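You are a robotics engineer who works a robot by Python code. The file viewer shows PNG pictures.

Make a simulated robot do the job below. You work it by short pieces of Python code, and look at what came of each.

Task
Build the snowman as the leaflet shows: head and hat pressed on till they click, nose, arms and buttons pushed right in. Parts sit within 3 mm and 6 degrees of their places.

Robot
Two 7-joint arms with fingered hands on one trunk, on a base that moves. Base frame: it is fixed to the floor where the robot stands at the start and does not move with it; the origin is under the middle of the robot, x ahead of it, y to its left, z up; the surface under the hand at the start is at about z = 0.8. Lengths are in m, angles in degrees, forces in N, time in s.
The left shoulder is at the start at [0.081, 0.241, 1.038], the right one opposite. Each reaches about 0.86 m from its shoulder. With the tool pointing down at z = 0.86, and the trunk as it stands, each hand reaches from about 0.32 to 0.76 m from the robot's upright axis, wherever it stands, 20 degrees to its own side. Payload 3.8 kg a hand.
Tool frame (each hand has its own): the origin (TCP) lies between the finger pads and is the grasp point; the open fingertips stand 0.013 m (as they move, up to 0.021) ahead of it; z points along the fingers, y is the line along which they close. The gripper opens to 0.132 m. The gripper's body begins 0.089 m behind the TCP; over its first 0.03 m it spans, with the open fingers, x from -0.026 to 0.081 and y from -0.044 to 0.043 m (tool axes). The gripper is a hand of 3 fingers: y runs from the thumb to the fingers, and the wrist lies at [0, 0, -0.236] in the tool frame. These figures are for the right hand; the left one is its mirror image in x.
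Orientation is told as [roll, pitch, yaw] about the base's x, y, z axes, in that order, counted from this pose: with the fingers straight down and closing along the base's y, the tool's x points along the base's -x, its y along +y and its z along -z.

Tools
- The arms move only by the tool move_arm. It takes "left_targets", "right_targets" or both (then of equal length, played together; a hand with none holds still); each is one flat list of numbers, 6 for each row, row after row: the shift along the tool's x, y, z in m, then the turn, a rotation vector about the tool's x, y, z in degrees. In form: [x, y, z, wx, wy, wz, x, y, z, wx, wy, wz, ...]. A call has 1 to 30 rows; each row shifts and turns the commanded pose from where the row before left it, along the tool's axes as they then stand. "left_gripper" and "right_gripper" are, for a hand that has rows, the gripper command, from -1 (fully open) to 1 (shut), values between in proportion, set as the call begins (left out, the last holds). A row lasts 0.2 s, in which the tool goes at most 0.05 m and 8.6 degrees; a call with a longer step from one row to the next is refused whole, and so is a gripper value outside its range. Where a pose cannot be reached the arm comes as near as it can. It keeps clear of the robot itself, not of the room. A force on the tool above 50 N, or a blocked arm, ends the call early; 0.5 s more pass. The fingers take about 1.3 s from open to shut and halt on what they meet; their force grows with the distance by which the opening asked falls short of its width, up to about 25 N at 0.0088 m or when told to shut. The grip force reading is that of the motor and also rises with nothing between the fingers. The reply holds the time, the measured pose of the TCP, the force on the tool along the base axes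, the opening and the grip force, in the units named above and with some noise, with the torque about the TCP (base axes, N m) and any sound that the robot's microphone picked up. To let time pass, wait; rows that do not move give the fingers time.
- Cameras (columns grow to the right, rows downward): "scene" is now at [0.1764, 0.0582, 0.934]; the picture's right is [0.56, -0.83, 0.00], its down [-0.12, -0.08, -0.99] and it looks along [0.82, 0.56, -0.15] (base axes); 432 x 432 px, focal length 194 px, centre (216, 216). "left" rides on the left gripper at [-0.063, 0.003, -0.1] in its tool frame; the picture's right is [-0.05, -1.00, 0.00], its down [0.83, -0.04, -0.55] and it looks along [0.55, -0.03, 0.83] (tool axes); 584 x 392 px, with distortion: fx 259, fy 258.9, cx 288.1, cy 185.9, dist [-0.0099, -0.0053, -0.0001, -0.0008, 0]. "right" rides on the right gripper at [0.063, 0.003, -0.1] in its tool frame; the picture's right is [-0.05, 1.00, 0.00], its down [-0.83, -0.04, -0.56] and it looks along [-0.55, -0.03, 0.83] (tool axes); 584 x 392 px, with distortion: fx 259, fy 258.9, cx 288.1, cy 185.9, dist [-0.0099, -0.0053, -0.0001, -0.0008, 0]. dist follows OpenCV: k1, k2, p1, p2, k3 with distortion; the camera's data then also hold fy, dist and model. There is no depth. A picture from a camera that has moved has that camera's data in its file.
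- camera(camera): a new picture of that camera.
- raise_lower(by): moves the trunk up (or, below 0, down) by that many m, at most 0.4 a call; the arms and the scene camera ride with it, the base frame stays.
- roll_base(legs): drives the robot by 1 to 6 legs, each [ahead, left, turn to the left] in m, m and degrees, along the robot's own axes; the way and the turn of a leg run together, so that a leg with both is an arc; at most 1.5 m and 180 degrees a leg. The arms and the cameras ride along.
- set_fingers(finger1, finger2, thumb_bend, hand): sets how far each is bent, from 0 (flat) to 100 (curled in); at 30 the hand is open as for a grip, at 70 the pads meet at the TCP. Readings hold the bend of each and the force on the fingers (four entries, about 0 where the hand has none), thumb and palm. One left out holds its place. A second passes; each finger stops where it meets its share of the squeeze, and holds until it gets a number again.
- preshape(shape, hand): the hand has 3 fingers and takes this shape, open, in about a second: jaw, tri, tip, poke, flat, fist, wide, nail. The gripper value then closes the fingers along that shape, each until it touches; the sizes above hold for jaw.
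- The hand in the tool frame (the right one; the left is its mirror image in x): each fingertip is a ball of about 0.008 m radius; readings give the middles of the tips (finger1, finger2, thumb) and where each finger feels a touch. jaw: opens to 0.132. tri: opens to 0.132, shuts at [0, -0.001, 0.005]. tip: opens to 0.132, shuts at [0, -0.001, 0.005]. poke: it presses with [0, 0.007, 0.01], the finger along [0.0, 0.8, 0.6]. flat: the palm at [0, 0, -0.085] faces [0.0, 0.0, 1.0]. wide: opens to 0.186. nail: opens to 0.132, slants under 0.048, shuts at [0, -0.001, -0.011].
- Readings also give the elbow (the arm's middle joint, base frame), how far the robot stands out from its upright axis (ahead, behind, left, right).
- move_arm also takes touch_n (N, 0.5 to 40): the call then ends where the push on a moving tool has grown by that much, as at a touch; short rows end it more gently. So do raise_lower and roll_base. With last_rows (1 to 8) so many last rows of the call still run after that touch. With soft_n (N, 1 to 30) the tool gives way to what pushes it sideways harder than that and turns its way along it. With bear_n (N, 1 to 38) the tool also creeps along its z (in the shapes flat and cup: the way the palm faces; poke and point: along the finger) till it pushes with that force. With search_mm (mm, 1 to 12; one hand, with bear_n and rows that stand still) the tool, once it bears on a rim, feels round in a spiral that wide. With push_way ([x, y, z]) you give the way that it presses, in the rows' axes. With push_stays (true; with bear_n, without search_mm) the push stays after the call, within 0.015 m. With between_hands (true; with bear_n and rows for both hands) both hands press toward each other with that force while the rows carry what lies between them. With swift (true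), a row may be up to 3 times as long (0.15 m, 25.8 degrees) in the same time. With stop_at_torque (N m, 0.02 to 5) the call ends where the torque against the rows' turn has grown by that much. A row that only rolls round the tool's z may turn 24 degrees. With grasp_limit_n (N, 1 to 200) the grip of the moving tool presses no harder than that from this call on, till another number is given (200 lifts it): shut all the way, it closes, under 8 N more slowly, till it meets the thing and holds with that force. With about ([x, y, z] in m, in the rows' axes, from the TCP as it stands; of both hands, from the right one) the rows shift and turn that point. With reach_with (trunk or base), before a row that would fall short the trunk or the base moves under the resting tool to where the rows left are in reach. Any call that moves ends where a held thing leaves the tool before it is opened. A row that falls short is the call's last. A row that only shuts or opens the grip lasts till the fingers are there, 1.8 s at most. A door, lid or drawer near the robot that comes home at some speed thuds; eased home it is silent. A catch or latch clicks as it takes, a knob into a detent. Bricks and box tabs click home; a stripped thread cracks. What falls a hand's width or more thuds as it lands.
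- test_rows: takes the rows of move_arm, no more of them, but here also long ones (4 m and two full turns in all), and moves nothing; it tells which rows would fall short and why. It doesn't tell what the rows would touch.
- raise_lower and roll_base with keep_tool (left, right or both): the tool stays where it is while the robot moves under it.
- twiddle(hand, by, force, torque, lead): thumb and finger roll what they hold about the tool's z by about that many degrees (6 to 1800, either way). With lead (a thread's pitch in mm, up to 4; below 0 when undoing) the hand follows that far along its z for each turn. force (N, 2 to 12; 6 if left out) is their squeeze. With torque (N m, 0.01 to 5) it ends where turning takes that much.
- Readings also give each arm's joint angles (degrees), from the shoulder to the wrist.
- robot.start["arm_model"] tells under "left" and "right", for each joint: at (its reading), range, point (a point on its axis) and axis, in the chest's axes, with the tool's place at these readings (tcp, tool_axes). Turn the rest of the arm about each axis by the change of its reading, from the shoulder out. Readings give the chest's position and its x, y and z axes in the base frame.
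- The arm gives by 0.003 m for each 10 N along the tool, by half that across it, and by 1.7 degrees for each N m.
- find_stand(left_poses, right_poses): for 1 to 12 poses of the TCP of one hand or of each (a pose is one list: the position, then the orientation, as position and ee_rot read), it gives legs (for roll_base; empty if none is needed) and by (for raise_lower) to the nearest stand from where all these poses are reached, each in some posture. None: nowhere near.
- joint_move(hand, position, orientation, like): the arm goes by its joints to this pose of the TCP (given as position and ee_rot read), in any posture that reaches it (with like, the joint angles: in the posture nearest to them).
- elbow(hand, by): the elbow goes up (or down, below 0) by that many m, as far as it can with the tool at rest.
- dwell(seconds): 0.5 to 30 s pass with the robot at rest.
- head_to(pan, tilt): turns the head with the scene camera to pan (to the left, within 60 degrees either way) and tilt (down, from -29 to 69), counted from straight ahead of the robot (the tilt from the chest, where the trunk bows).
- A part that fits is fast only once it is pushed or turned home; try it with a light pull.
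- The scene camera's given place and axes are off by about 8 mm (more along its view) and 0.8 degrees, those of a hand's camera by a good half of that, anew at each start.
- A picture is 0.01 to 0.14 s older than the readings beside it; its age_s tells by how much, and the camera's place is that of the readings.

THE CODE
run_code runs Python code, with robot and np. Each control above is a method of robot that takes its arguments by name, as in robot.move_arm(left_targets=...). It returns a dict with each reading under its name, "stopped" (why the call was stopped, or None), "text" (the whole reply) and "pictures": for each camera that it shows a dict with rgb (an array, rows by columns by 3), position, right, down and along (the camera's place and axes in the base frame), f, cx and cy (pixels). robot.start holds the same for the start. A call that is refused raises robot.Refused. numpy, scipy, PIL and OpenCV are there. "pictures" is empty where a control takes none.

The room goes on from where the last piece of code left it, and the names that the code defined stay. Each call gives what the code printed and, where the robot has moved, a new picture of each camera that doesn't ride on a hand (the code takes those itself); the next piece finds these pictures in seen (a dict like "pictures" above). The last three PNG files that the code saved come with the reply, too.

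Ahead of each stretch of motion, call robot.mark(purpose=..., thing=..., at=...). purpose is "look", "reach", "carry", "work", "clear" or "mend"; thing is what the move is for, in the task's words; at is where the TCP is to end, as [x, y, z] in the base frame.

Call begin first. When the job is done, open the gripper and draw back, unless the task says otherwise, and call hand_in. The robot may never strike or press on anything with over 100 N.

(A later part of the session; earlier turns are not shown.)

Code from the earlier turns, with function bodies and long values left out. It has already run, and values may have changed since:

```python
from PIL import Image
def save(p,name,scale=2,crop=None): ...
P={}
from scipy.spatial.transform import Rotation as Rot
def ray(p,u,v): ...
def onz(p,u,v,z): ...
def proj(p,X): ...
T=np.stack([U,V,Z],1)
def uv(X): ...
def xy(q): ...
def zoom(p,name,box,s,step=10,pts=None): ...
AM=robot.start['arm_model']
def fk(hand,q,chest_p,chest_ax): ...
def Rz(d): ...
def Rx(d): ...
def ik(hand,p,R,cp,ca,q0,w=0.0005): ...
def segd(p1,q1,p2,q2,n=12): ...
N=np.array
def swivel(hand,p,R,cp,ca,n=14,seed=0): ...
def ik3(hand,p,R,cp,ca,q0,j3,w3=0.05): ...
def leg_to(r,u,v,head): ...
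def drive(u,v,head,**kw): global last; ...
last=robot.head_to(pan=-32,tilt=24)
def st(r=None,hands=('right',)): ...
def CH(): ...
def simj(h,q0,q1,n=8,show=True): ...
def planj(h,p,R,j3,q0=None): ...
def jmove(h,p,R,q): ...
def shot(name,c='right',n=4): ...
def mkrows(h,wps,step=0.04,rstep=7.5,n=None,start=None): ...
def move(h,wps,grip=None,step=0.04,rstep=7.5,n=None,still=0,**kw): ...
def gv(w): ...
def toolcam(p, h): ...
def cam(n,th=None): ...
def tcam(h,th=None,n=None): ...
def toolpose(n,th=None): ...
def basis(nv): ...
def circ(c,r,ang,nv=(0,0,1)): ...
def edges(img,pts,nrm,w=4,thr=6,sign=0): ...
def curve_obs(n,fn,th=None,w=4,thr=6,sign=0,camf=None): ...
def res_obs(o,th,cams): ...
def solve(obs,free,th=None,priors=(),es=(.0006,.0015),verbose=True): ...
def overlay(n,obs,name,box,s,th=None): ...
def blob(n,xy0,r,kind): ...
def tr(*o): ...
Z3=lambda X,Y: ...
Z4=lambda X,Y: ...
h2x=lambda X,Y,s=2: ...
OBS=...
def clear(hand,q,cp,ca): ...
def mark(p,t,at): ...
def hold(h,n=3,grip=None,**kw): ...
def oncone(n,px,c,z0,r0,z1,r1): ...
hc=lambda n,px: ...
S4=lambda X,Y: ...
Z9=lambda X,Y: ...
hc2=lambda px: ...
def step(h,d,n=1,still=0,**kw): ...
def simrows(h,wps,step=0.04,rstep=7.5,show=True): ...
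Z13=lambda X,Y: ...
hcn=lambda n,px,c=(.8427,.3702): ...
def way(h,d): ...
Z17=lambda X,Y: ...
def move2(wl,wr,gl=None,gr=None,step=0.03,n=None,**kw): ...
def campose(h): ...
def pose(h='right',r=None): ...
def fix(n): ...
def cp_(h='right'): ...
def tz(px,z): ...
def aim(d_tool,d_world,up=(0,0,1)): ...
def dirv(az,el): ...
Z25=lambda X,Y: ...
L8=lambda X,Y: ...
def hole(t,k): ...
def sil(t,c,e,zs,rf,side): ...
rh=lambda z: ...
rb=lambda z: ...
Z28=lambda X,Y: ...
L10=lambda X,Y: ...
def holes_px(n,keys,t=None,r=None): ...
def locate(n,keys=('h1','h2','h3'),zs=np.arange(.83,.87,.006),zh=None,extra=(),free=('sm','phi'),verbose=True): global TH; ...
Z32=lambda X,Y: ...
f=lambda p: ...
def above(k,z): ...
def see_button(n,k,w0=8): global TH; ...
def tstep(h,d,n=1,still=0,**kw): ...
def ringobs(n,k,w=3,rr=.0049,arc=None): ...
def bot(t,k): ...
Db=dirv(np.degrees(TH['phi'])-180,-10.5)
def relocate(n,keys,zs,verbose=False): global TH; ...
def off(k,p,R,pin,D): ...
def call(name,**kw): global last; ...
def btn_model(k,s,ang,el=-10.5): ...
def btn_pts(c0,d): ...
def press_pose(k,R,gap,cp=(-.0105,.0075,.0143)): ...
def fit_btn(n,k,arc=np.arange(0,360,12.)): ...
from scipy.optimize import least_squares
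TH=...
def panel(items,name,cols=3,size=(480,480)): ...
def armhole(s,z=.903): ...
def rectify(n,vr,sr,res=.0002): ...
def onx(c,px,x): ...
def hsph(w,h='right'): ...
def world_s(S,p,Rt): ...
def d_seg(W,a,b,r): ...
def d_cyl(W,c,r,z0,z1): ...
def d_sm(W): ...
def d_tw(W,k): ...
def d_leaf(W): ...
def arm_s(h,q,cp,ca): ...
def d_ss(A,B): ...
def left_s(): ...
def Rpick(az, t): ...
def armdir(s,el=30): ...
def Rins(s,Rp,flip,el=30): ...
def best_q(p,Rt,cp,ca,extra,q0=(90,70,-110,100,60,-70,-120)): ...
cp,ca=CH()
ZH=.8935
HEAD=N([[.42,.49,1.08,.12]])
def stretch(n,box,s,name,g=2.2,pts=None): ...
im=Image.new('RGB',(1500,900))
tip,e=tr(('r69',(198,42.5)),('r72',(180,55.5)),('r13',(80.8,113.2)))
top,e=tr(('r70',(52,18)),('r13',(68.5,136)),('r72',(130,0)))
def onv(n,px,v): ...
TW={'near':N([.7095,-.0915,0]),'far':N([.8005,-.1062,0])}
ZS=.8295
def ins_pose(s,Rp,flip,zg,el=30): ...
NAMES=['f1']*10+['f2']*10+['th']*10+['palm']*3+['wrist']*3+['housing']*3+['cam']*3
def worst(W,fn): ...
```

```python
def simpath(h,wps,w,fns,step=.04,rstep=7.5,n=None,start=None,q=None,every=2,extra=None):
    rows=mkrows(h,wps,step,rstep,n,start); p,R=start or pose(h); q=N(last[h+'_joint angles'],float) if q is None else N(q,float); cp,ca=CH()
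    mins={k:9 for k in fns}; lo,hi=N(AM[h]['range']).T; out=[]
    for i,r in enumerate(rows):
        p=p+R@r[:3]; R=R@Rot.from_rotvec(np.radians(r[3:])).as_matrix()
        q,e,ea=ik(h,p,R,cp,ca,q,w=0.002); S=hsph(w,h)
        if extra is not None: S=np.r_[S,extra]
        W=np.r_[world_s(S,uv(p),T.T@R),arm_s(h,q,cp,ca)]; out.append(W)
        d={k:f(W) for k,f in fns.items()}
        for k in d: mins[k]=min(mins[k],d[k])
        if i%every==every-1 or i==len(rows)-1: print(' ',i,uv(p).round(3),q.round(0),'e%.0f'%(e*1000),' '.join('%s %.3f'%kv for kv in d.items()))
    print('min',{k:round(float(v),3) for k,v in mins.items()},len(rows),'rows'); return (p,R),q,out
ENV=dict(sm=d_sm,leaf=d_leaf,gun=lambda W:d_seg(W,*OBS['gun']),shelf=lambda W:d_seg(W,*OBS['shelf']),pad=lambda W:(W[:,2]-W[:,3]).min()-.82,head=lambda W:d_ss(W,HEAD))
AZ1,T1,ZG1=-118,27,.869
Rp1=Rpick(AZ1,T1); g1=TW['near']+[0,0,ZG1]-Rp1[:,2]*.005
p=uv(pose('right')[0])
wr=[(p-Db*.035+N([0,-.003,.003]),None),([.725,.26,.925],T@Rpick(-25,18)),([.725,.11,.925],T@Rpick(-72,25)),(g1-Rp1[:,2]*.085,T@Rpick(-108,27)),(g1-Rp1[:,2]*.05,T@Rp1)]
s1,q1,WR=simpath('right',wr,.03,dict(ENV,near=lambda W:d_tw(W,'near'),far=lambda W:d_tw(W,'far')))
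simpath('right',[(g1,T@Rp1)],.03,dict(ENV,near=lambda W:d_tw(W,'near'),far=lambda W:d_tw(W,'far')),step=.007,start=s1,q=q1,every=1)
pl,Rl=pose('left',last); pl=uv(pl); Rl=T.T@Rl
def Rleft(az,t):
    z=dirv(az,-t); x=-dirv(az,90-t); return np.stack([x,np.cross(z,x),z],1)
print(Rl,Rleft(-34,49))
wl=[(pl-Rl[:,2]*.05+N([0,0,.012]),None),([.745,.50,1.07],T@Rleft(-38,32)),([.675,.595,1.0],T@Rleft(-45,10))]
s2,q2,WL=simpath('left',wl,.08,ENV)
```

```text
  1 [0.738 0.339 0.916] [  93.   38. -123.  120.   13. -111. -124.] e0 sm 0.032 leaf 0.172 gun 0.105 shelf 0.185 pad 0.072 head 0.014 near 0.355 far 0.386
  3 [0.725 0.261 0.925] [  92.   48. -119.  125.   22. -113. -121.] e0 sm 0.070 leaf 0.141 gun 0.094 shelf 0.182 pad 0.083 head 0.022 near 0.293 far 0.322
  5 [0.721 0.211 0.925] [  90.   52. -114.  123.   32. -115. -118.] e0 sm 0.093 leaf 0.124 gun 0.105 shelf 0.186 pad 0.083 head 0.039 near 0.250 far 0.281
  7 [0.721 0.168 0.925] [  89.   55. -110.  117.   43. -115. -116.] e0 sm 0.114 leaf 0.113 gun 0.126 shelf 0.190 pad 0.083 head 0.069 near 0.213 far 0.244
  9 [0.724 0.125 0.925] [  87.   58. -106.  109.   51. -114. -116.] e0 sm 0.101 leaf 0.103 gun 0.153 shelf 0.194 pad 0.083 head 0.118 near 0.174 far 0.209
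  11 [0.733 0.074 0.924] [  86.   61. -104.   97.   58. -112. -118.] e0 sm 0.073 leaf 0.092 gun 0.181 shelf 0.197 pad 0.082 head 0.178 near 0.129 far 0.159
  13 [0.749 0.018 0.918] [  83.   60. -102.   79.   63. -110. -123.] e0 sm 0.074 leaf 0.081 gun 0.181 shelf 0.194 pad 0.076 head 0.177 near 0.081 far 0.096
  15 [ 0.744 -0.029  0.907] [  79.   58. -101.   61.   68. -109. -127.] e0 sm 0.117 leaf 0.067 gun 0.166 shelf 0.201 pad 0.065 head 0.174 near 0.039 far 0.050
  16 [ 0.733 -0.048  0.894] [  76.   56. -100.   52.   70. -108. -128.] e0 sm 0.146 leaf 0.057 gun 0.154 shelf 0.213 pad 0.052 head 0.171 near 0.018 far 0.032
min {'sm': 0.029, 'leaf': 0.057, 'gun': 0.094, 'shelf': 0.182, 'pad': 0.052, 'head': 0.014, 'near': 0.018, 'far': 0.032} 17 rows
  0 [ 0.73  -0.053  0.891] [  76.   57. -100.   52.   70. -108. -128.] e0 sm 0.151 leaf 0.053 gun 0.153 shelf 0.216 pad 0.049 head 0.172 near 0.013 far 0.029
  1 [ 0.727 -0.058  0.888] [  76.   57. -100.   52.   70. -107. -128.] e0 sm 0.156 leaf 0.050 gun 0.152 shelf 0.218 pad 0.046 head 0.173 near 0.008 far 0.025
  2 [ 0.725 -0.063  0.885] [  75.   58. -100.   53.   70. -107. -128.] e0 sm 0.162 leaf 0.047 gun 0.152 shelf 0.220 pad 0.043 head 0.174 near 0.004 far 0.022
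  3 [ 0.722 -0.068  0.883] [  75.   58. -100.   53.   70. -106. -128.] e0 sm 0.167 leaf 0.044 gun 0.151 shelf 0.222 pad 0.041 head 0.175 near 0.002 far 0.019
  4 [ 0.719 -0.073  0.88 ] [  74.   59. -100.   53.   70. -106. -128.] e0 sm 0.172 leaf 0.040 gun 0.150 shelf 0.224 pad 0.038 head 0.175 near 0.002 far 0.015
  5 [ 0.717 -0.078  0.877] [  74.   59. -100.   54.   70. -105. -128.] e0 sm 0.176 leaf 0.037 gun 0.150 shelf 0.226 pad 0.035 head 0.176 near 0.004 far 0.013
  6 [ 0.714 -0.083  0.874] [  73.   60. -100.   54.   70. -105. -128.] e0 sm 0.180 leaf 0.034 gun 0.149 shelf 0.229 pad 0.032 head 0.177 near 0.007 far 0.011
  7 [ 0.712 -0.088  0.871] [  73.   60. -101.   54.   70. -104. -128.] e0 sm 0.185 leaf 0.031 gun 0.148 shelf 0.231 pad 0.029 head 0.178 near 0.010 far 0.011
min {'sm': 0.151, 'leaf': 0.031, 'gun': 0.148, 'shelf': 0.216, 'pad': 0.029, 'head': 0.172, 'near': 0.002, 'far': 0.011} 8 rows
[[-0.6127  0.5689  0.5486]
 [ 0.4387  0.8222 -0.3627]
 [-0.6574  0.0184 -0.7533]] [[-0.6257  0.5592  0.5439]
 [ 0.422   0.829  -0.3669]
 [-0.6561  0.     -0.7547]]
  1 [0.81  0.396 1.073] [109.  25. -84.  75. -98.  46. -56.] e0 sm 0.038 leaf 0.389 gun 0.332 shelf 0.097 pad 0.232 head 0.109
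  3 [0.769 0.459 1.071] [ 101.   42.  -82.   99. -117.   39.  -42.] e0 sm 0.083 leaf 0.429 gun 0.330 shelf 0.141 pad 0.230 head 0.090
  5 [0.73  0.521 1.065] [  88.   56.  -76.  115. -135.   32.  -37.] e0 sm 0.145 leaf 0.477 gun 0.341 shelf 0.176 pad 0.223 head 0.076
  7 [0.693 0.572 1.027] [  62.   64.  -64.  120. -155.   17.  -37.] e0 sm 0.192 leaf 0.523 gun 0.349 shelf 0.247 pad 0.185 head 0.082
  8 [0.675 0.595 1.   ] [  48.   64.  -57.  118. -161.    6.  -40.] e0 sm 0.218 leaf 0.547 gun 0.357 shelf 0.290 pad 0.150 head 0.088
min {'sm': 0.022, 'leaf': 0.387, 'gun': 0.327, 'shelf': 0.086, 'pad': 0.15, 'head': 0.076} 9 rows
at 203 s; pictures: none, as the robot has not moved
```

```python
def d_tw(W,k):
    c=TW[k]; return min(d_seg(W,c+[0,0,.82],c+[0,0,.896],.0037),*[d_seg(W,c+[0,0,.872],c+[0,s*.013,.889],.0025) for s in (1,-1)])
E2=dict(ENV,near=lambda W:d_tw(W,'near'),far=lambda W:d_tw(W,'far'))
wr=[(p-Db*.035+N([0,-.003,.003]),None),([.725,.25,.93],T@Rpick(-20,28)),([.725,.09,.935],T@Rpick(-68,38)),(g1-Rp1[:,2]*.085+[0,0,.005],T@Rpick(-106,33)),(g1-Rp1[:,2]*.05,T@Rp1)]
s1,q1,WR=simpath('right',wr,.03,E2)
simpath('right',[(g1,T@Rp1)],.03,E2,step=.007,start=s1,q=q1,every=4)
print('joint path')
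qa,_,_=ik('right',xy(wr[0][0]),pose('right')[1],cp,ca,N(last['right_joint angles'],float),w=.002)
qb,e,ea=ik3('right',xy(g1-Rp1[:,2]*.05),T@Rp1,cp,ca,q1,-125); print(qa,qb)
for t in np.linspace(0,1,11):
    q=qa*(1-t)+qb*t; pp,RR,_,_=fk('right',q,cp,ca); W=np.r_[world_s(hsph(.03),uv(pp),T.T@RR),arm_s('right',q,cp,ca)]
    print(uv(pp).round(3),(T.T@RR)[:,2].round(2),' '.join('%s %.3f'%(k,f(W)) for k,f in E2.items()))
wl=[(pl-Rl[:,2]*.05+N([0,0,.012]),None),([.765,.50,1.075],T@Rleft(-48,36)),([.715,.60,1.03],T@Rleft(-62,18))]
s2,q2,WL=simpath('left',wl,.08,ENV)
```

```text
1 [0.738 0.338 0.918] [  94.   41. -123.  123.   13. -106. -124.] e0 sm 0.033 leaf 0.171 gun 0.103 shelf 0.176 pad 0.076 head 0.013 near 0.362 far 0.389
  3 [0.726 0.256 0.93 ] [  98.   56. -121.  132.   23. -100. -125.] e0 sm 0.073 leaf 0.143 gun 0.097 shelf 0.168 pad 0.088 head 0.037 near 0.290 far 0.318
  5 [0.721 0.201 0.932] [  97.   62. -118.  130.   33. -100. -123.] e0 sm 0.105 leaf 0.131 gun 0.108 shelf 0.175 pad 0.090 head 0.059 near 0.242 far 0.274
  7 [0.721 0.154 0.934] [  97.   66. -115.  125.   44.  -99. -121.] e0 sm 0.132 leaf 0.124 gun 0.130 shelf 0.183 pad 0.092 head 0.090 near 0.203 far 0.234
  9 [0.723 0.11  0.935] [  96.   70. -112.  118.   54.  -98. -121.] e0 sm 0.150 leaf 0.119 gun 0.159 shelf 0.183 pad 0.093 head 0.136 near 0.164 far 0.199
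  11 [0.73  0.065 0.934] [  95.   70. -111.  107.   62.  -99. -122.] e0 sm 0.130 leaf 0.113 gun 0.176 shelf 0.174 pad 0.092 head 0.192 near 0.126 far 0.161
  13 [0.745 0.02  0.927] [  92.   67. -110.   90.   68.  -99. -124.] e0 sm 0.109 leaf 0.105 gun 0.200 shelf 0.167 pad 0.085 head 0.188 near 0.088 far 0.108
  15 [ 0.748 -0.018  0.916] [  87.   63. -110.   72.   74. -101. -125.] e0 sm 0.121 leaf 0.092 gun 0.195 shelf 0.171 pad 0.074 head 0.181 near 0.055 far 0.065
  17 [ 0.733 -0.048  0.894] [  81.   55. -110.   51.   78. -105. -127.] e0 sm 0.146 leaf 0.072 gun 0.164 shelf 0.202 pad 0.052 head 0.169 near 0.024 far 0.037
min {'sm': 0.029, 'leaf': 0.072, 'gun': 0.097, 'shelf': 0.167, 'pad': 0.052, 'head': 0.013, 'near': 0.024, 'far': 0.037} 18 rows
  3 [ 0.722 -0.068  0.883] [  79.   57. -111.   53.   78. -103. -127.] e0 sm 0.167 leaf 0.060 gun 0.161 shelf 0.210 pad 0.041 head 0.172 near 0.006 far 0.024
  7 [ 0.712 -0.088  0.871] [  77.   59. -111.   54.   77. -100. -126.] e0 sm 0.185 leaf 0.046 gun 0.158 shelf 0.219 pad 0.029 head 0.175 near 0.010 far 0.015
min {'sm': 0.151, 'leaf': 0.046, 'gun': 0.158, 'shelf': 0.204, 'pad': 0.029, 'head': 0.17, 'near': 0.005, 'far': 0.015} 8 rows
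joint path
[  93.0177   34.8351 -125.654   116.5482    7.2005 -107.3042 -124.5876] [  86.1151   52.7181 -125.       51.2228   89.3535  -98.9596 -126.7526]
[0.748 0.372 0.908] [ 0.98 -0.07 -0.18] sm 0.029 leaf 0.184 gun 0.105 shelf 0.188 pad 0.060 head 0.025 near 0.369 far 0.410
[0.778 0.318 0.901] [ 0.95 -0.27 -0.18] sm 0.002 leaf 0.175 gun 0.113 shelf 0.189 pad 0.051 head 0.055 near 0.347 far 0.366
[0.799 0.262 0.896] [ 0.87 -0.46 -0.17] sm 0.010 leaf 0.167 gun 0.124 shelf 0.190 pad 0.046 head 0.089 near 0.303 far 0.314
[0.81  0.206 0.895] [ 0.75 -0.64 -0.17] sm 0.039 leaf 0.158 gun 0.138 shelf 0.191 pad 0.044 head 0.122 near 0.256 far 0.265
[0.812 0.153 0.895] [ 0.6  -0.78 -0.17] sm 0.066 leaf 0.149 gun 0.154 shelf 0.192 pad 0.044 head 0.147 near 0.212 far 0.216
[0.806 0.103 0.895] [ 0.43 -0.88 -0.18] sm 0.050 leaf 0.140 gun 0.169 shelf 0.194 pad 0.046 head 0.150 near 0.170 far 0.170
[0.794 0.06  0.896] [ 0.24 -0.95 -0.2 ] sm 0.045 leaf 0.131 gun 0.178 shelf 0.196 pad 0.050 head 0.153 near 0.132 far 0.132
[0.779 0.023 0.897] [ 0.05 -0.97 -0.24] sm 0.051 leaf 0.122 gun 0.178 shelf 0.197 pad 0.054 head 0.156 near 0.094 far 0.102
[ 0.762 -0.008  0.896] [-0.13 -0.95 -0.3 ] sm 0.075 leaf 0.113 gun 0.177 shelf 0.196 pad 0.056 head 0.159 near 0.063 far 0.069
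[ 0.746 -0.031  0.895] [-0.29 -0.88 -0.37] sm 0.109 leaf 0.104 gun 0.177 shelf 0.193 pad 0.054 head 0.162 near 0.039 far 0.051
[ 0.733 -0.048  0.894] [-0.42 -0.79 -0.45] sm 0.146 leaf 0.096 gun 0.177 shelf 0.187 pad 0.052 head 0.164 near 0.024 far 0.037
  1 [0.809 0.398 1.073] [108.  25. -84.  75. -96.  46. -59.] e0 sm 0.039 leaf 0.391 gun 0.332 shelf 0.095 pad 0.233 head 0.111
  3 [0.777 0.471 1.075] [101.  43. -82.  93. -98.  35. -67.] e0 sm 0.090 leaf 0.446 gun 0.343 shelf 0.129 pad 0.233 head 0.126
  5 [0.746 0.539 1.067] [ 85.  57. -72. 101. -82.  26. -97.] e0 sm 0.157 leaf 0.508 gun 0.368 shelf 0.160 pad 0.224 head 0.130
  7 [0.715 0.6   1.03 ] [  56.   57.  -46.   98.  -58.   36. -143.] e0 sm 0.216 leaf 0.568 gun 0.396 shelf 0.220 pad 0.188 head 0.125
min {'sm': 0.023, 'leaf': 0.387, 'gun': 0.332, 'shelf': 0.086, 'pad': 0.188, 'head': 0.091} 8 rows
at 203 s; pictures: none, as the robot has not moved
```

```python
pI,RIn=ins_pose(1,Rp1,True,ZG1)
qI,_,_=ik('right',xy(pI),T@RIn,cp,ca,N([85,38,-78,78,62,-76,86.]),w=.002); print(qI,pI,RIn)
WI=np.r_[world_s(hsph(.02),pI,RIn),arm_s('right',qI,cp,ca)]
for tp,az,t in [([.70,.61,1.03],-52,20),([.68,.62,1.02],-55,20),([.66,.62,1.02],-55,18)]:
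    wl=[(pl-Rl[:,2]*.05+N([0,0,.012]),None),([.755,.505,1.072],T@Rleft((az-34)/2,(t+49)/2)),(tp,T@Rleft(az,t))]
    s2,q2,WL=simpath('left',wl,.08,ENV,every=20)
    Rt=Rleft(az,t); c=tcam('left'); 
    print('to right arm',d_ss(WL[-1],WI),'px hole',proj(c,Rt.T@(armhole(1,ZH)-tp)),'nose',proj(c,Rt.T@(N([.79,.369,.974])-tp)),'h1',proj(c,Rt.T@(hole(TH,'h1')-tp)), 'cam',tp+Rt@c['position'])
```

```text
[ 85.8836  39.2078 -75.6675  77.6357  63.3289 -75.3667  87.4207] [0.8439 0.4499 0.9172] [[ 0.2371  0.8769  0.4182]
 [ 0.9665 -0.2565 -0.0101]
 [ 0.0984  0.4066 -0.9083]]
  7 [0.7  0.61 1.03] [  99.   70. -109.  111. -117.  -13.  -62.] e0 sm 0.228 leaf 0.569 gun 0.391 shelf 0.229 pad 0.188 head 0.111
min {'sm': 0.024, 'leaf': 0.387, 'gun': 0.33, 'shelf': 0.085, 'pad': 0.188, 'head': 0.092} 8 rows
to right arm 0.11194860250451903 px hole [[288.7713  99.2686]] nose [[354.1215  40.8611]] h1 [[331.2644 131.5271]] cam [0.6588 0.6631 1.1131]
  8 [0.68 0.62 1.02] [  56.   68.  -54.  111.  -64.   22. -132.] e0 sm 0.247 leaf 0.578 gun 0.391 shelf 0.247 pad 0.178 head 0.103
min {'sm': 0.023, 'leaf': 0.387, 'gun': 0.33, 'shelf': 0.086, 'pad': 0.178, 'head': 0.091} 9 rows
to right arm 0.12811283574246357 px hole [[272.6654  83.914 ]] nose [[333.6135  21.6241]] h1 [[316.571  116.3403]] cam [0.6416 0.6752 1.1031]
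  8 [0.66 0.62 1.02] [  51.   69.  -51.  115.  -63.   20. -133.] e0 sm 0.258 leaf 0.576 gun 0.384 shelf 0.261 pad 0.178 head 0.087
min {'sm': 0.024, 'leaf': 0.387, 'gun': 0.331, 'shelf': 0.086, 'pad': 0.178, 'head': 0.087} 9 rows
to right arm 0.14125693855648355 px hole [[261.6245  86.5688]] nose [[318.2169  26.1457]] h1 [[305.7906 118.733 ]] cam [0.62   0.6775 1.1007]
at 203 s; pictures: none, as the robot has not moved
```

```python
def twig_s(Rp,zg,k='near'):
    pts=[(0,0,z,.0037) for z in np.arange(.803,.899,.008)]+[(0,s*.013*f,.872+.017*f,.0025) for s in (1,-1) for f in (.5,1)]
    S=N(pts); g=N([0,0,zg])-Rp[:,2]*.005; return np.c_[(S[:,:3]-g)@Rp,S[:,3]]
def rolled(Ra,Rb_,total_sign):
    """orientation path from Ra to Rb_: swing of z plus a roll about z in the given sense"""
    za,zb=Ra[:,2],Rb_[:,2]; ax=np.cross(za,zb); an=np.arctan2(np.linalg.norm(ax),za@zb); ax/=np.linalg.norm(ax)
    M=(Rot.from_rotvec(ax*an).as_matrix()@Ra).T@Rb_; ro=np.degrees(np.arctan2(M[1,0],M[0,0]))
    if ro*total_sign<0: ro+=360*total_sign
    return (lambda s,r=None: Rot.from_rotvec(ax*an*s).as_matrix()@Ra@Rz(ro*(s if r is None else r))),ro,np.degrees(an)
f,ro,an=rolled(Rp1,RIn,1); print(ro,an)
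a1=armdir(1); pre1=pI-a1*.045
lift=g1+[0,0,.04]
qg,_,_=ik('right',xy(lift),T@Rp1,cp,ca,N([77,59,-111,54,77,-100,-126.]),w=.002)
wc=[([.705,-.03,.945],T@f(.15,.08)),([.70,.08,.965],T@f(.45,.3)),([.695,.2,.97],T@f(.7,.55)),([.70,.33,.97],T@f(.9,.8)),([.735,.46,.965],T@f(1,.96)),([.80,.505,.95],T@RIn),(pre1,T@RIn)]
s3,q3,WC=simpath('right',wc,.005,dict(ENV,far=lambda W:d_tw(W,'far')),start=(xy(lift),T@Rp1),q=qg,extra=twig_s(Rp1,ZG1),rstep=8.3)
for tp,az,t in [([.64,.66,1.0],-58,20),([.62,.68,1.0],-58,20),([.66,.68,1.0],-64,20)]:
    wl=[(pl-Rl[:,2]*.05+N([0,0,.012]),None),([.745,.525,1.072],T@Rleft((az-34)/2-3,(t+49)/2)),(tp,T@Rleft(az,t))]
    s2,q2,WL=simpath('left',wl,.08,ENV,every=3)
    Rt=Rleft(az,t); c=tcam('left'); 
    print('to right arm',min(d_ss(WL[-1],W) for W in WC),'px hole',proj(c,Rt.T@(armhole(1,ZH)-tp)),'nose',proj(c,Rt.T@(N([.79,.369,.974])-tp)), 'cam',tp+Rt@c['position'])
```

```text
181.55277828783764 75.79363893785624
  1 [ 0.706 -0.037  0.943] [  88.   72. -107.   79.   78. -105. -106.] e0 sm 0.168 leaf 0.092 gun 0.189 shelf 0.165 pad 0.053 head 0.195 far 0.091
  3 [0.703 0.006 0.954] [  91.   76. -102.   88.   81. -104.  -87.] e0 sm 0.165 leaf 0.107 gun 0.186 shelf 0.155 pad 0.070 head 0.200 far 0.112
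  5 [0.701 0.043 0.961] [  93.   78.  -99.   96.   83. -102.  -69.] e0 sm 0.168 leaf 0.106 gun 0.186 shelf 0.146 pad 0.086 head 0.204 far 0.139
  7 [0.7   0.081 0.965] [ 93.  80. -96. 105.  82. -98. -49.] e0 sm 0.175 leaf 0.122 gun 0.177 shelf 0.146 pad 0.102 head 0.206 far 0.170
  9 [0.698 0.12  0.968] [ 94.  80. -93. 108.  84. -95. -31.] e0 sm 0.171 leaf 0.132 gun 0.166 shelf 0.141 pad 0.113 head 0.206 far 0.201
  11 [0.696 0.159 0.969] [ 94.  80. -91. 113.  84. -92. -11.] e0 sm 0.153 leaf 0.137 gun 0.157 shelf 0.143 pad 0.123 head 0.201 far 0.232
  13 [0.695 0.199 0.97 ] [ 94.  78. -89. 118.  81. -89.  10.] e0 sm 0.126 leaf 0.140 gun 0.158 shelf 0.154 pad 0.131 head 0.162 far 0.264
  15 [0.694 0.24  0.97 ] [ 94.  75. -87. 119.  81. -87.  29.] e0 sm 0.097 leaf 0.141 gun 0.172 shelf 0.158 pad 0.132 head 0.134 far 0.295
  17 [0.695 0.282 0.97 ] [ 93.  71. -85. 120.  78. -85.  49.] e0 sm 0.073 leaf 0.139 gun 0.169 shelf 0.161 pad 0.131 head 0.111 far 0.329
  19 [0.7   0.331 0.97 ] [ 93.  65. -83. 120.  74. -85.  69.] e0 sm 0.047 leaf 0.138 gun 0.187 shelf 0.157 pad 0.127 head 0.096 far 0.371
  21 [0.715 0.4   0.968] [ 93.  55. -81. 113.  71. -84.  87.] e0 sm 0.032 leaf 0.149 gun 0.206 shelf 0.150 pad 0.117 head 0.079 far 0.401
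  23 [0.741 0.47  0.964] [ 93.  44. -79. 101.  67. -83. 101.] e0 sm 0.054 leaf 0.175 gun 0.198 shelf 0.149 pad 0.105 head 0.079 far 0.414
  25 [0.807 0.503 0.948] [ 93.  35. -79.  80.  67. -79.  95.] e0 sm 0.034 leaf 0.199 gun 0.188 shelf 0.147 pad 0.087 head 0.126 far 0.430
  26 [0.845 0.489 0.94 ] [ 92.  34. -79.  72.  68. -75.  88.] e0 sm 0.012 leaf 0.198 gun 0.184 shelf 0.146 pad 0.078 head 0.128 far 0.428
min {'sm': 0.012, 'leaf': 0.079, 'gun': 0.155, 'shelf': 0.141, 'pad': 0.037, 'head': 0.074, 'far': 0.072} 27 rows
  2 [0.788 0.433 1.073] [ 105.   35.  -83.   87. -100.   41.  -59.] e0 sm 0.061 leaf 0.414 gun 0.330 shelf 0.119 pad 0.232 head 0.119
  5 [0.731 0.546 1.07 ] [ 91.  60. -79. 106. -90.  25. -84.] e0 sm 0.170 leaf 0.508 gun 0.365 shelf 0.160 pad 0.228 head 0.117
  8 [0.664 0.634 1.023] [  57.   72.  -55.  113.  -61.   24. -132.] e0 sm 0.268 leaf 0.590 gun 0.400 shelf 0.248 pad 0.181 head 0.097
  9 [0.64 0.66 1.  ] [  42.   72.  -43.  112.  -51.   29. -149.] e0 sm 0.300 leaf 0.616 gun 0.414 shelf 0.290 pad 0.158 head 0.102
min {'sm': 0.024, 'leaf': 0.387, 'gun': 0.33, 'shelf': 0.086, 'pad': 0.158, 'head': 0.092} 10 rows
to right arm 0.1091538468547671 px hole [[256.3799  49.6861]] nose [[310.9001 -16.683 ]] cam [0.6046 0.7171 1.0831]
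  2 [0.79  0.429 1.073] [ 105.   34.  -83.   86. -100.   41.  -59.] e0 sm 0.058 leaf 0.411 gun 0.330 shelf 0.117 pad 0.232 head 0.119
  5 [0.735 0.54  1.071] [ 93.  59. -79. 106. -91.  26. -81.] e0 sm 0.164 leaf 0.503 gun 0.363 shelf 0.156 pad 0.229 head 0.119
  8 [0.669 0.627 1.038] [  65.   74.  -61.  114.  -65.   23. -123.] e0 sm 0.262 leaf 0.583 gun 0.398 shelf 0.229 pad 0.196 head 0.094
  10 [0.62 0.68 1.  ] [  37.   75.  -39.  114.  -46.   31. -154.] e0 sm 0.327 leaf 0.634 gun 0.427 shelf 0.306 pad 0.158 head 0.102
min {'sm': 0.024, 'leaf': 0.387, 'gun': 0.33, 'shelf': 0.086, 'pad': 0.158, 'head': 0.091} 11 rows
to right arm 0.1349512494165256 px hole [[253.7919  40.5735]] nose [[305.2553 -24.0397]] cam [0.5846 0.7371 1.0831]
  2 [0.792 0.423 1.073] [106.  33. -83.  84. -98.  42. -60.] e0 sm 0.056 leaf 0.407 gun 0.328 shelf 0.113 pad 0.232 head 0.120
  5 [0.742 0.531 1.072] [ 91.  56. -76. 102. -85.  30. -90.] e0 sm 0.157 leaf 0.499 gun 0.361 shelf 0.151 pad 0.230 head 0.126
  8 [0.692 0.622 1.04 ] [  64.   67.  -55.  105.  -60.   33. -132.] e0 sm 0.246 leaf 0.584 gun 0.406 shelf 0.212 pad 0.198 head 0.113
  10 [0.66 0.68 1.  ] [  45.   67.  -40.  100.  -45.   43. -159.] e0 sm 0.305 leaf 0.642 gun 0.442 shelf 0.281 pad 0.158 head 0.131
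min {'sm': 0.022, 'leaf': 0.387, 'gun': 0.328, 'shelf': 0.087, 'pad': 0.158, 'head': 0.091} 11 rows
to right arm 0.11428780589517092 px hole [[252.4344  48.5345]] nose [[304.7021 -19.7444]] cam [0.6307 0.7405 1.0831]
at 203 s; pictures: none, as the robot has not moved
```

```python
tp,az,t=N([.665,.665,1.03]),-60,11
wl=[(pl-Rl[:,2]*.05+N([0,0,.014]),None),([.75,.525,1.078],T@Rleft(-50,31)),(tp,T@Rleft(az,t))]
s2,q2,WL=simpath('left',wl,.08,ENV,every=3)
Rt=Rleft(az,t); c=tcam('left'); print('to right arm',min(d_ss(WL[-1],W) for W in WC),'px hole',proj(c,Rt.T@(armhole(1,ZH)-tp)),'nose',proj(c,Rt.T@(N([.79,.369,.974])-tp)))
QUIETL=False
st(hands=('left',))
mark('clear','hat',tp)
step('left',[0,0,.005],n=2,still=2); st(hands=('left',))
```

```text
2 [0.792 0.427 1.077] [ 105.   34.  -83.   86. -100.   40.  -59.] e0 sm 0.059 leaf 0.410 gun 0.332 shelf 0.116 pad 0.236 head 0.119
  5 [0.742 0.54  1.077] [ 89.  59. -77. 104. -88.  23. -88.] e0 sm 0.163 leaf 0.506 gun 0.369 shelf 0.153 pad 0.235 head 0.126
  8 [0.685 0.635 1.046] [  49.   65.  -42.  107.  -55.   31. -143.] e0 sm 0.265 leaf 0.594 gun 0.415 shelf 0.231 pad 0.204 head 0.112
  9 [0.665 0.665 1.03 ] [  38.   62.  -31.  104.  -47.   38. -157.] e0 sm 0.296 leaf 0.623 gun 0.433 shelf 0.270 pad 0.182 head 0.117
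min {'sm': 0.023, 'leaf': 0.387, 'gun': 0.332, 'shelf': 0.085, 'pad': 0.182, 'head': 0.091} 10 rows
to right arm 0.09586195676395876 px hole [[265.263  108.2364]] nose [[314.1468  54.6837]]
t 202.9 base [0.2096 0.4439] 12.2 chest z 1.1817 stops 1
left tcp [0.8443 0.3714 1.023 ] z [ 0.549 -0.363 -0.753] y [0.569 0.822 0.018] F [ 2.8  0.6 17.1] Tq [ 0.3  -0.1  -0.03]
   q [105.4, 13.3, -84.8, 56.9, -94.7, 44.6, -65.8] elbow [0.51  0.675 1.228] clr 0.112 shelf
   w 0.0425 gf 21.9 jaw bend [58.0, 58.0, 57.0] ff [10.3, 25.3, 0.0, 0.0, 20.4, 0.0] tips [[-0.0117, 0.0281, 0.0047], [0.0117, 0.0279, 0.0043], [-0.0005, -0.0295, 0.0024]]
   [ move_arm ] left_mean force : [ 2.24  0.15 11.11]
   [ move_arm ] left_touch : [[-0.009, 0.0231, 0.0026], [0.013, 0.0254, 0.0088], [-0.0008, -0.0225, 0.0036]]
   [ move_arm ] right_mean force : [-0.13 -0.07 -0.13]
t 203.8 base [0.2096 0.4439] 12.2 chest z 1.1821 stops 1
left tcp [0.8444 0.3713 1.0231] z [ 0.541 -0.37  -0.756] y [0.577 0.817 0.013] F [ 1.   0.1 10.3] Tq [ 0.21 -0.04  0.03]
   q [105.3, 13.4, -84.4, 56.7, -94.1, 44.8, -66.9] elbow [0.51  0.675 1.228] clr 0.11 shelf
   w 0.0425 gf 21.9 jaw bend [58.0, 58.0, 57.0] ff [10.1, 20.7, 0.1, 0.0, 20.9, 0.0] tips [[-0.0117, 0.0281, 0.0047], [0.0117, 0.0279, 0.0043], [-0.0005, -0.0295, 0.0024]]
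at 204 s; pictures: scene
```

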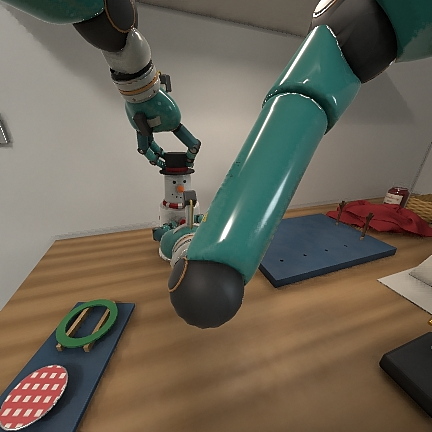

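```python
step('left',[.0008,0,.007],n=2,still=2); st(hands=('left',))
F=uv(last['left_mean force'])
if abs(F[2])<4.5:
    hold('left',1,grip=gv(.075)); st(hands=('left',))
shot('l24','left'); save(P['l24'],'a.png',2)
```

```text
[ move_arm ] left_mean force : [2.   0.21 1.23]
   [ move_arm ] left_touch : [[-0.0104, 0.0231, 0.0033], [0.0112, 0.0248, 0.0062], [-0.0001, -0.0227, 0.0029]]
   [ move_arm ] right_mean force : [-1.49  0.09 -0.05]
   [ move_arm ] right_touch : [[0.0163, 0.0203, 0.015], None, None]
t 204.7 base [0.2096 0.4439] 12.2 chest z 1.1821 stops 1
left tcp [0.8439 0.3711 1.0235] z [ 0.534 -0.367 -0.761] y [0.578 0.816 0.012] F [2.2 1.3 1.1] Tq [ 0.16 -0.08  0.01]
   q [105.5, 13.3, -84.2, 56.4, -93.5, 45.5, -67.3] elbow [0.506 0.672 1.232] clr 0.107 shelf
   w 0.0423 gf 22.0 jaw bend [58.0, 58.0, 57.0] ff [10.4, 15.7, 0.0, 0.1, 19.8, 0.1] tips [[-0.0117, 0.0281, 0.0047], [0.0117, 0.0279, 0.0043], [-0.0005, -0.0295, 0.0024]]
   [ move_arm ] left_mean force : [0.56 0.01 1.08]
   [ move_arm ] right_mean force : [-1.08 -0.17 -0.14]
   [ move_arm ] right_touch : [[0.0158, 0.0193, 0.015], None, None]
t 206.9 base [0.2096 0.4439] 12.2 chest z 1.1822 stops 1
left tcp [0.8418 0.3696 1.0191] z [ 0.53  -0.371 -0.763] y [0.578 0.816 0.005] F [-0.1 -0.4  0.5] Tq [ 0.    0.03 -0.05]
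   q [105.1, 13.2, -84.2, 56.4, -93.4, 45.3, -67.4] elbow [0.508 0.672 1.228] clr 0.11 shelf
   w 0.0762 gf 0.0 jaw bend [47.0, 47.0, 47.0] ff [0.0, 0.0, 0.0, 0.1, 0.0, 0.0] tips [[-0.012, 0.0459, 0.0053], [0.0115, 0.0463, 0.0052], [0.0, -0.0455, 0.0034]]
at 207 s; pictures: scene, a.png
```

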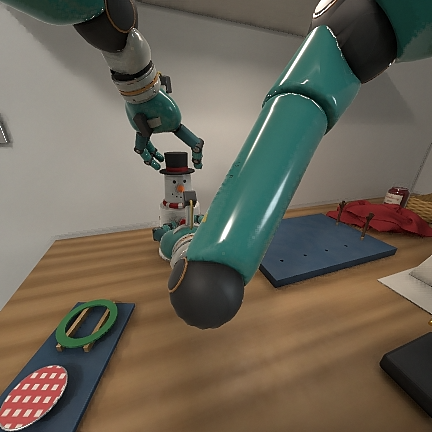

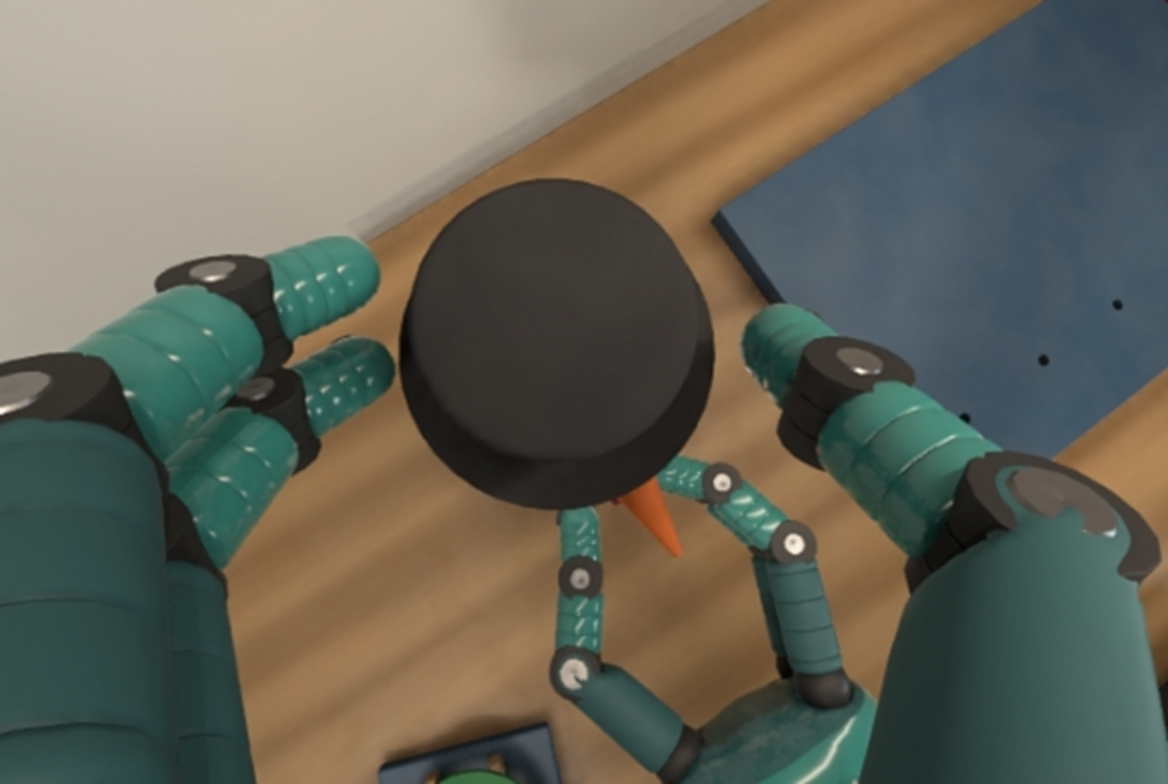

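```python
pl,Rl=pose('left'); pl=uv(pl); Rl=T.T@Rl
wl[0]=(pl-Rl[:,2]*.05+N([0,0,.016]),None)
mark('reach','first twig arm',g1)
r=move2(wl,wr,gr=gv(.03),step=.04); st(hands=('right','left'))
shot('r77'); save(P['r77'],'a.png',2); shot('l25','left'); save(P['l25'],'b.png',2)
```

```text
t 211.6 base [0.2096 0.4439] 12.2 chest z 1.1823 stops 1
right tcp [ 0.7324 -0.0471  0.8956] z [-0.423 -0.786 -0.451] y [-0.88   0.474 -0.001] F [-1.   0.7 -1. ] Tq [ 0.01 -0.02  0.05]
   q [80.5, 55.3, -109.6, 51.5, 77.6, -105.3, -127.2] elbow [0.582 0.091 1.16 ] clr 0.073 leafTop
   w 0.0302 gf 0.2 tip bend [61.0, 61.0, 61.0] ff [0.0, 0.0, 0.0, 0.1, 0.0, 0.0] tips [[0.0125, 0.0226, 0.0054], [-0.0125, 0.0226, 0.0062], [-0.0003, -0.024, 0.0041]]
left tcp [0.6661 0.6654 1.03  ] z [ 0.492 -0.849 -0.193] y [0.865 0.501 0.001] F [-0.4 -0.5  0.2] Tq [ 0.03 -0.03  0.03]
   q [39.1, 63.9, -33.6, 103.9, -43.8, 36.6, -158.7] elbow [0.267 0.972 1.069] clr 0.22 table
   w 0.0762 gf 0.1 jaw bend [47.0, 47.0, 47.0] ff [0.1, 0.0, 0.0, 0.0, 0.0, 0.1] tips [[-0.012, 0.0459, 0.0053], [0.0115, 0.0463, 0.0052], [-0.0002, -0.0472, 0.0041]]
at 212 s; pictures: scene, a.png, b.png
```

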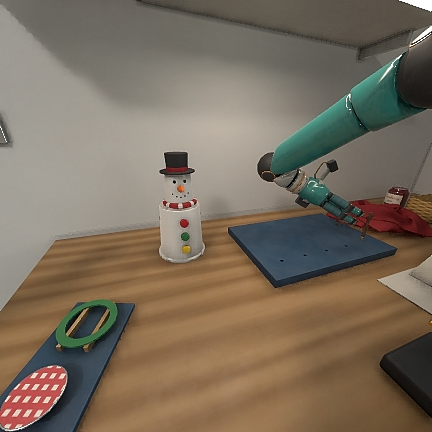

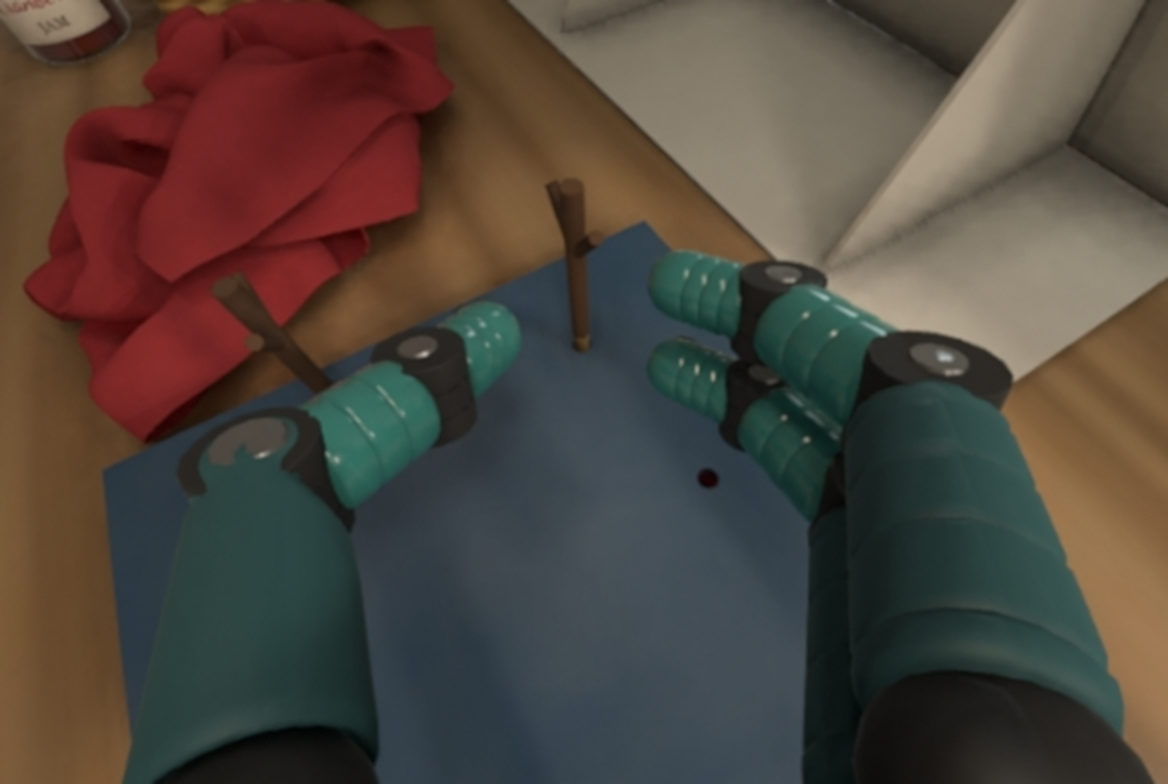

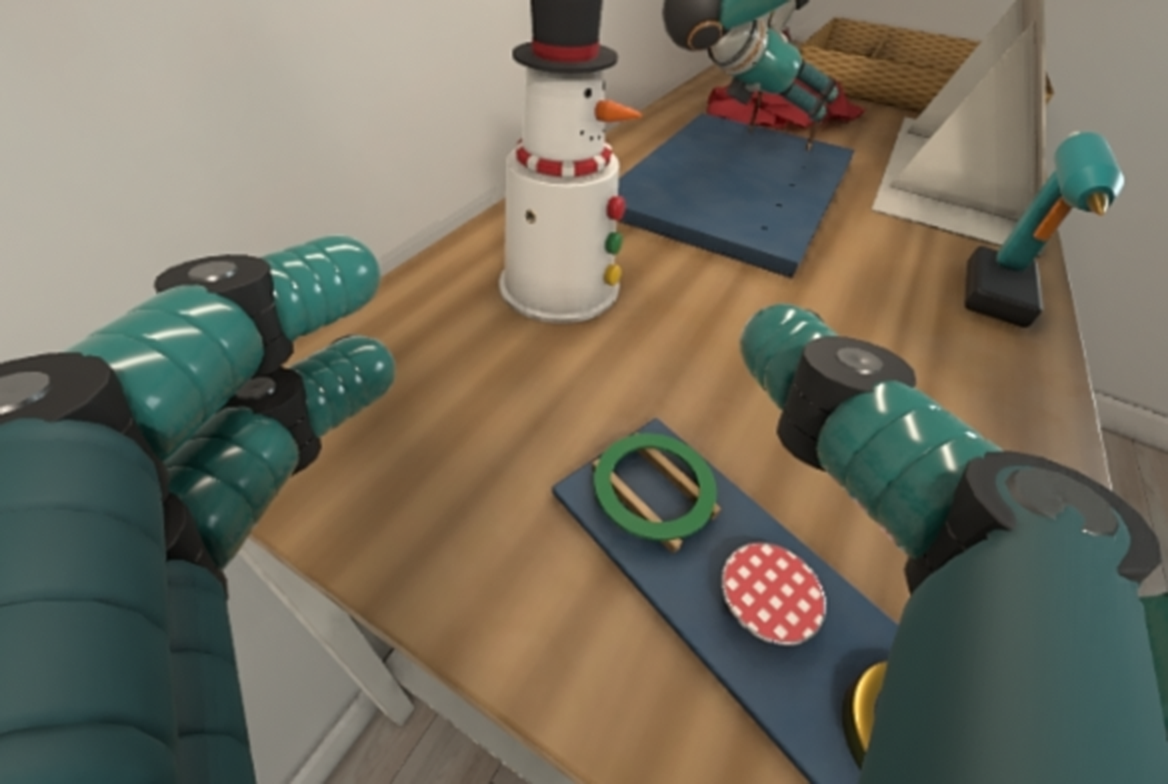

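```python
def twig_pts(c0,a,f,sides=True):
    """c0: shoulder point, a: pin direction, f: fork direction"""
    a=N(a,float)/np.linalg.norm(a); f=N(f,float)-a*(a@N(f,float)); f/=np.linalg.norm(f); an=np.arange(0,360,30.)
    P_=[circ(c0,.0036,an,a),circ(c0-a*.068,.0036,an,a)]
    for s in (1,-1):
        j=c0-a*.0425; t=c0-a*.0595+s*f*.0128; P_.append(circ(t,.0023,an,t-j))
    return np.concatenate(P_)
c=cam('r77')
pts=np.r_[twig_pts(TW['near']+[0,0,ZS],[0,0,-1],[0,1,0]),circ(TW['near']+[0,0,.82],.0042,np.arange(0,360,30.))]
stretch('r77',(250,80,330,185),9,'a.png',1.8,pts=proj(c,pts))
c=cam('l25')
pts=np.r_[[armhole(1,ZH)],btn_model('h1',.009,np.arange(0,360,30.)),btn_model('h2',.009,np.arange(0,360,30.)),btn_model('h3',.009,np.arange(0,360,30.)),[hole(TH,'nose')],[hole(TH,'nose')-Db*.034]]
zoom(P['l25'],'b.png',(240,10,340,170),7,pts=proj(c,pts))
zoom(P['l25'],'c.png',(240,10,340,170),7)
```

```text
at 212 s; pictures: a.png, b.png, c.png
```

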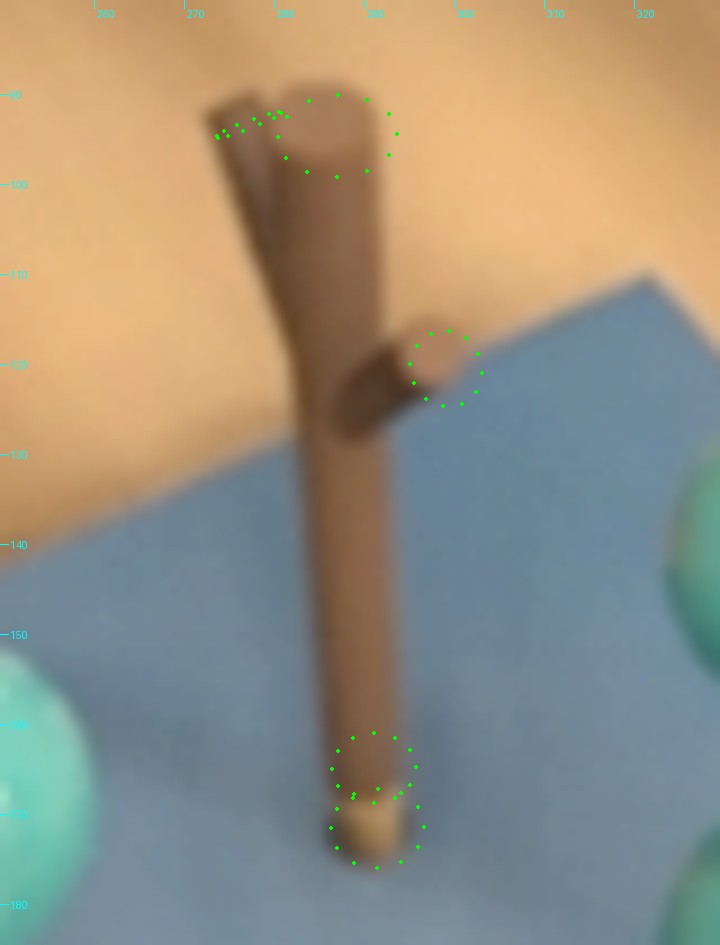

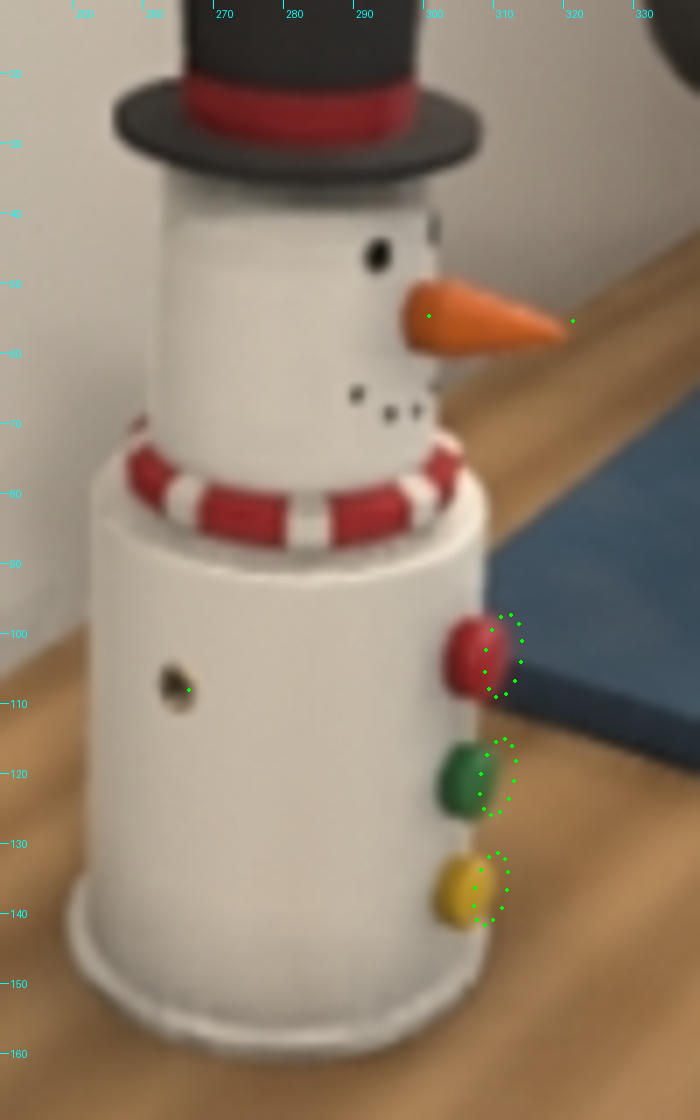

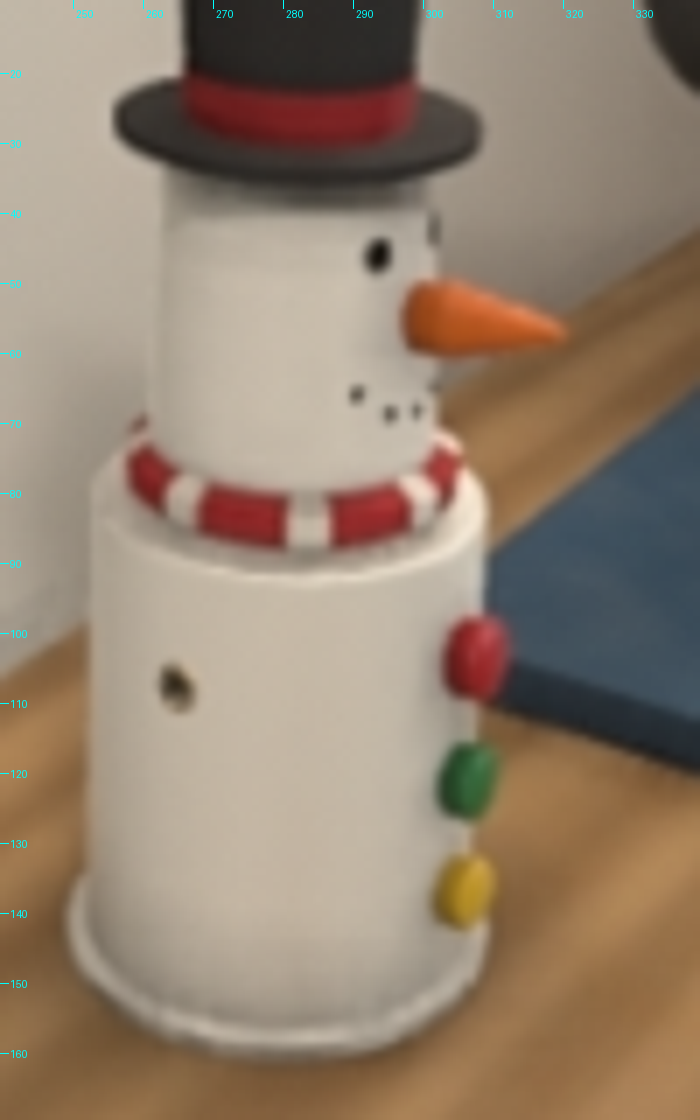

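```python
def twig_feat(c0,a,f,L=.069,la=.0605,lf=.0128):
    a=N(a,float)/np.linalg.norm(a); f=N(f,float)-a*(a@N(f,float)); f/=np.linalg.norm(f)
    return dict(top=c0-a*L,p=c0-a*la+f*lf,m=c0-a*la-f*lf,sh=c0,foot=c0+a*.0095)
obs={'top':(285.3,92.9),'p':(297.8,118.6),'m':(275.5,91.3),'foot':(290.3,171.7)}
def res(x):
    c=dict(cam('r77')); c['position']=c['position']+x[:3]
    F=twig_feat(TW['near']+[0,0,ZS],[x[3],x[4],-1],[x[5],1,0],*(N([.069,.0605,.0128])+x[6:9]))
    return np.r_[np.concatenate([proj(c,F[k])[0]-N(v) for k,v in obs.items()])/.3,x[:3]/.0015,x[3:5]/.015,x[5]/.1,x[6:9]/.0006]
TH['e_r77']=np.zeros(6); s=least_squares(res,np.zeros(9),x_scale=.001); print(s.x,np.abs(s.fun).max())
TH['e_r77']=np.r_[s.x[:3],0,0,0]; fix('r77')
move('right',[(g1,T@Rp1)],n=5,still=1); st()
shot('r78'); c=cam('r78')
pts=np.r_[twig_pts(TW['near']+[0,0,ZS+.001],[0,0,-1],[0,1,0]),circ(TW['near']+[0,0,.82],.0042,np.arange(0,360,30.))]
stretch('r78',(230,70,350,250),5,'a.png',1.8,pts=proj(c,pts))
```

```text
[-0.0009  0.0002 -0.0002  0.003   0.0036 -0.0021 -0.0001  0.0002  0.0001] 0.587737469356762
t 213.1 base [0.2096 0.4439] 12.2 chest z 1.1823 stops 1
right tcp [ 0.7136 -0.0868  0.8723] z [-0.415 -0.787 -0.457] y [-0.885  0.466  0.   ] F [ 0.1 -0.3  0.2] Tq [-0.02  0.01  0.02]
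   q [77.0, 59.3, -109.6, 54.2, 76.1, -100.7, -126.7] elbow [0.568 0.063 1.152] clr 0.049 leafTop
   w 0.0302 gf 0.1 tip bend [61.0, 61.0, 61.0] ff [0.1, 0.0, 0.1, 0.0, 0.0, 0.0] tips [[0.0125, 0.0226, 0.0054], [-0.0125, 0.0226, 0.0062], [-0.0003, -0.024, 0.0041]]
at 213 s; pictures: scene, a.png
```

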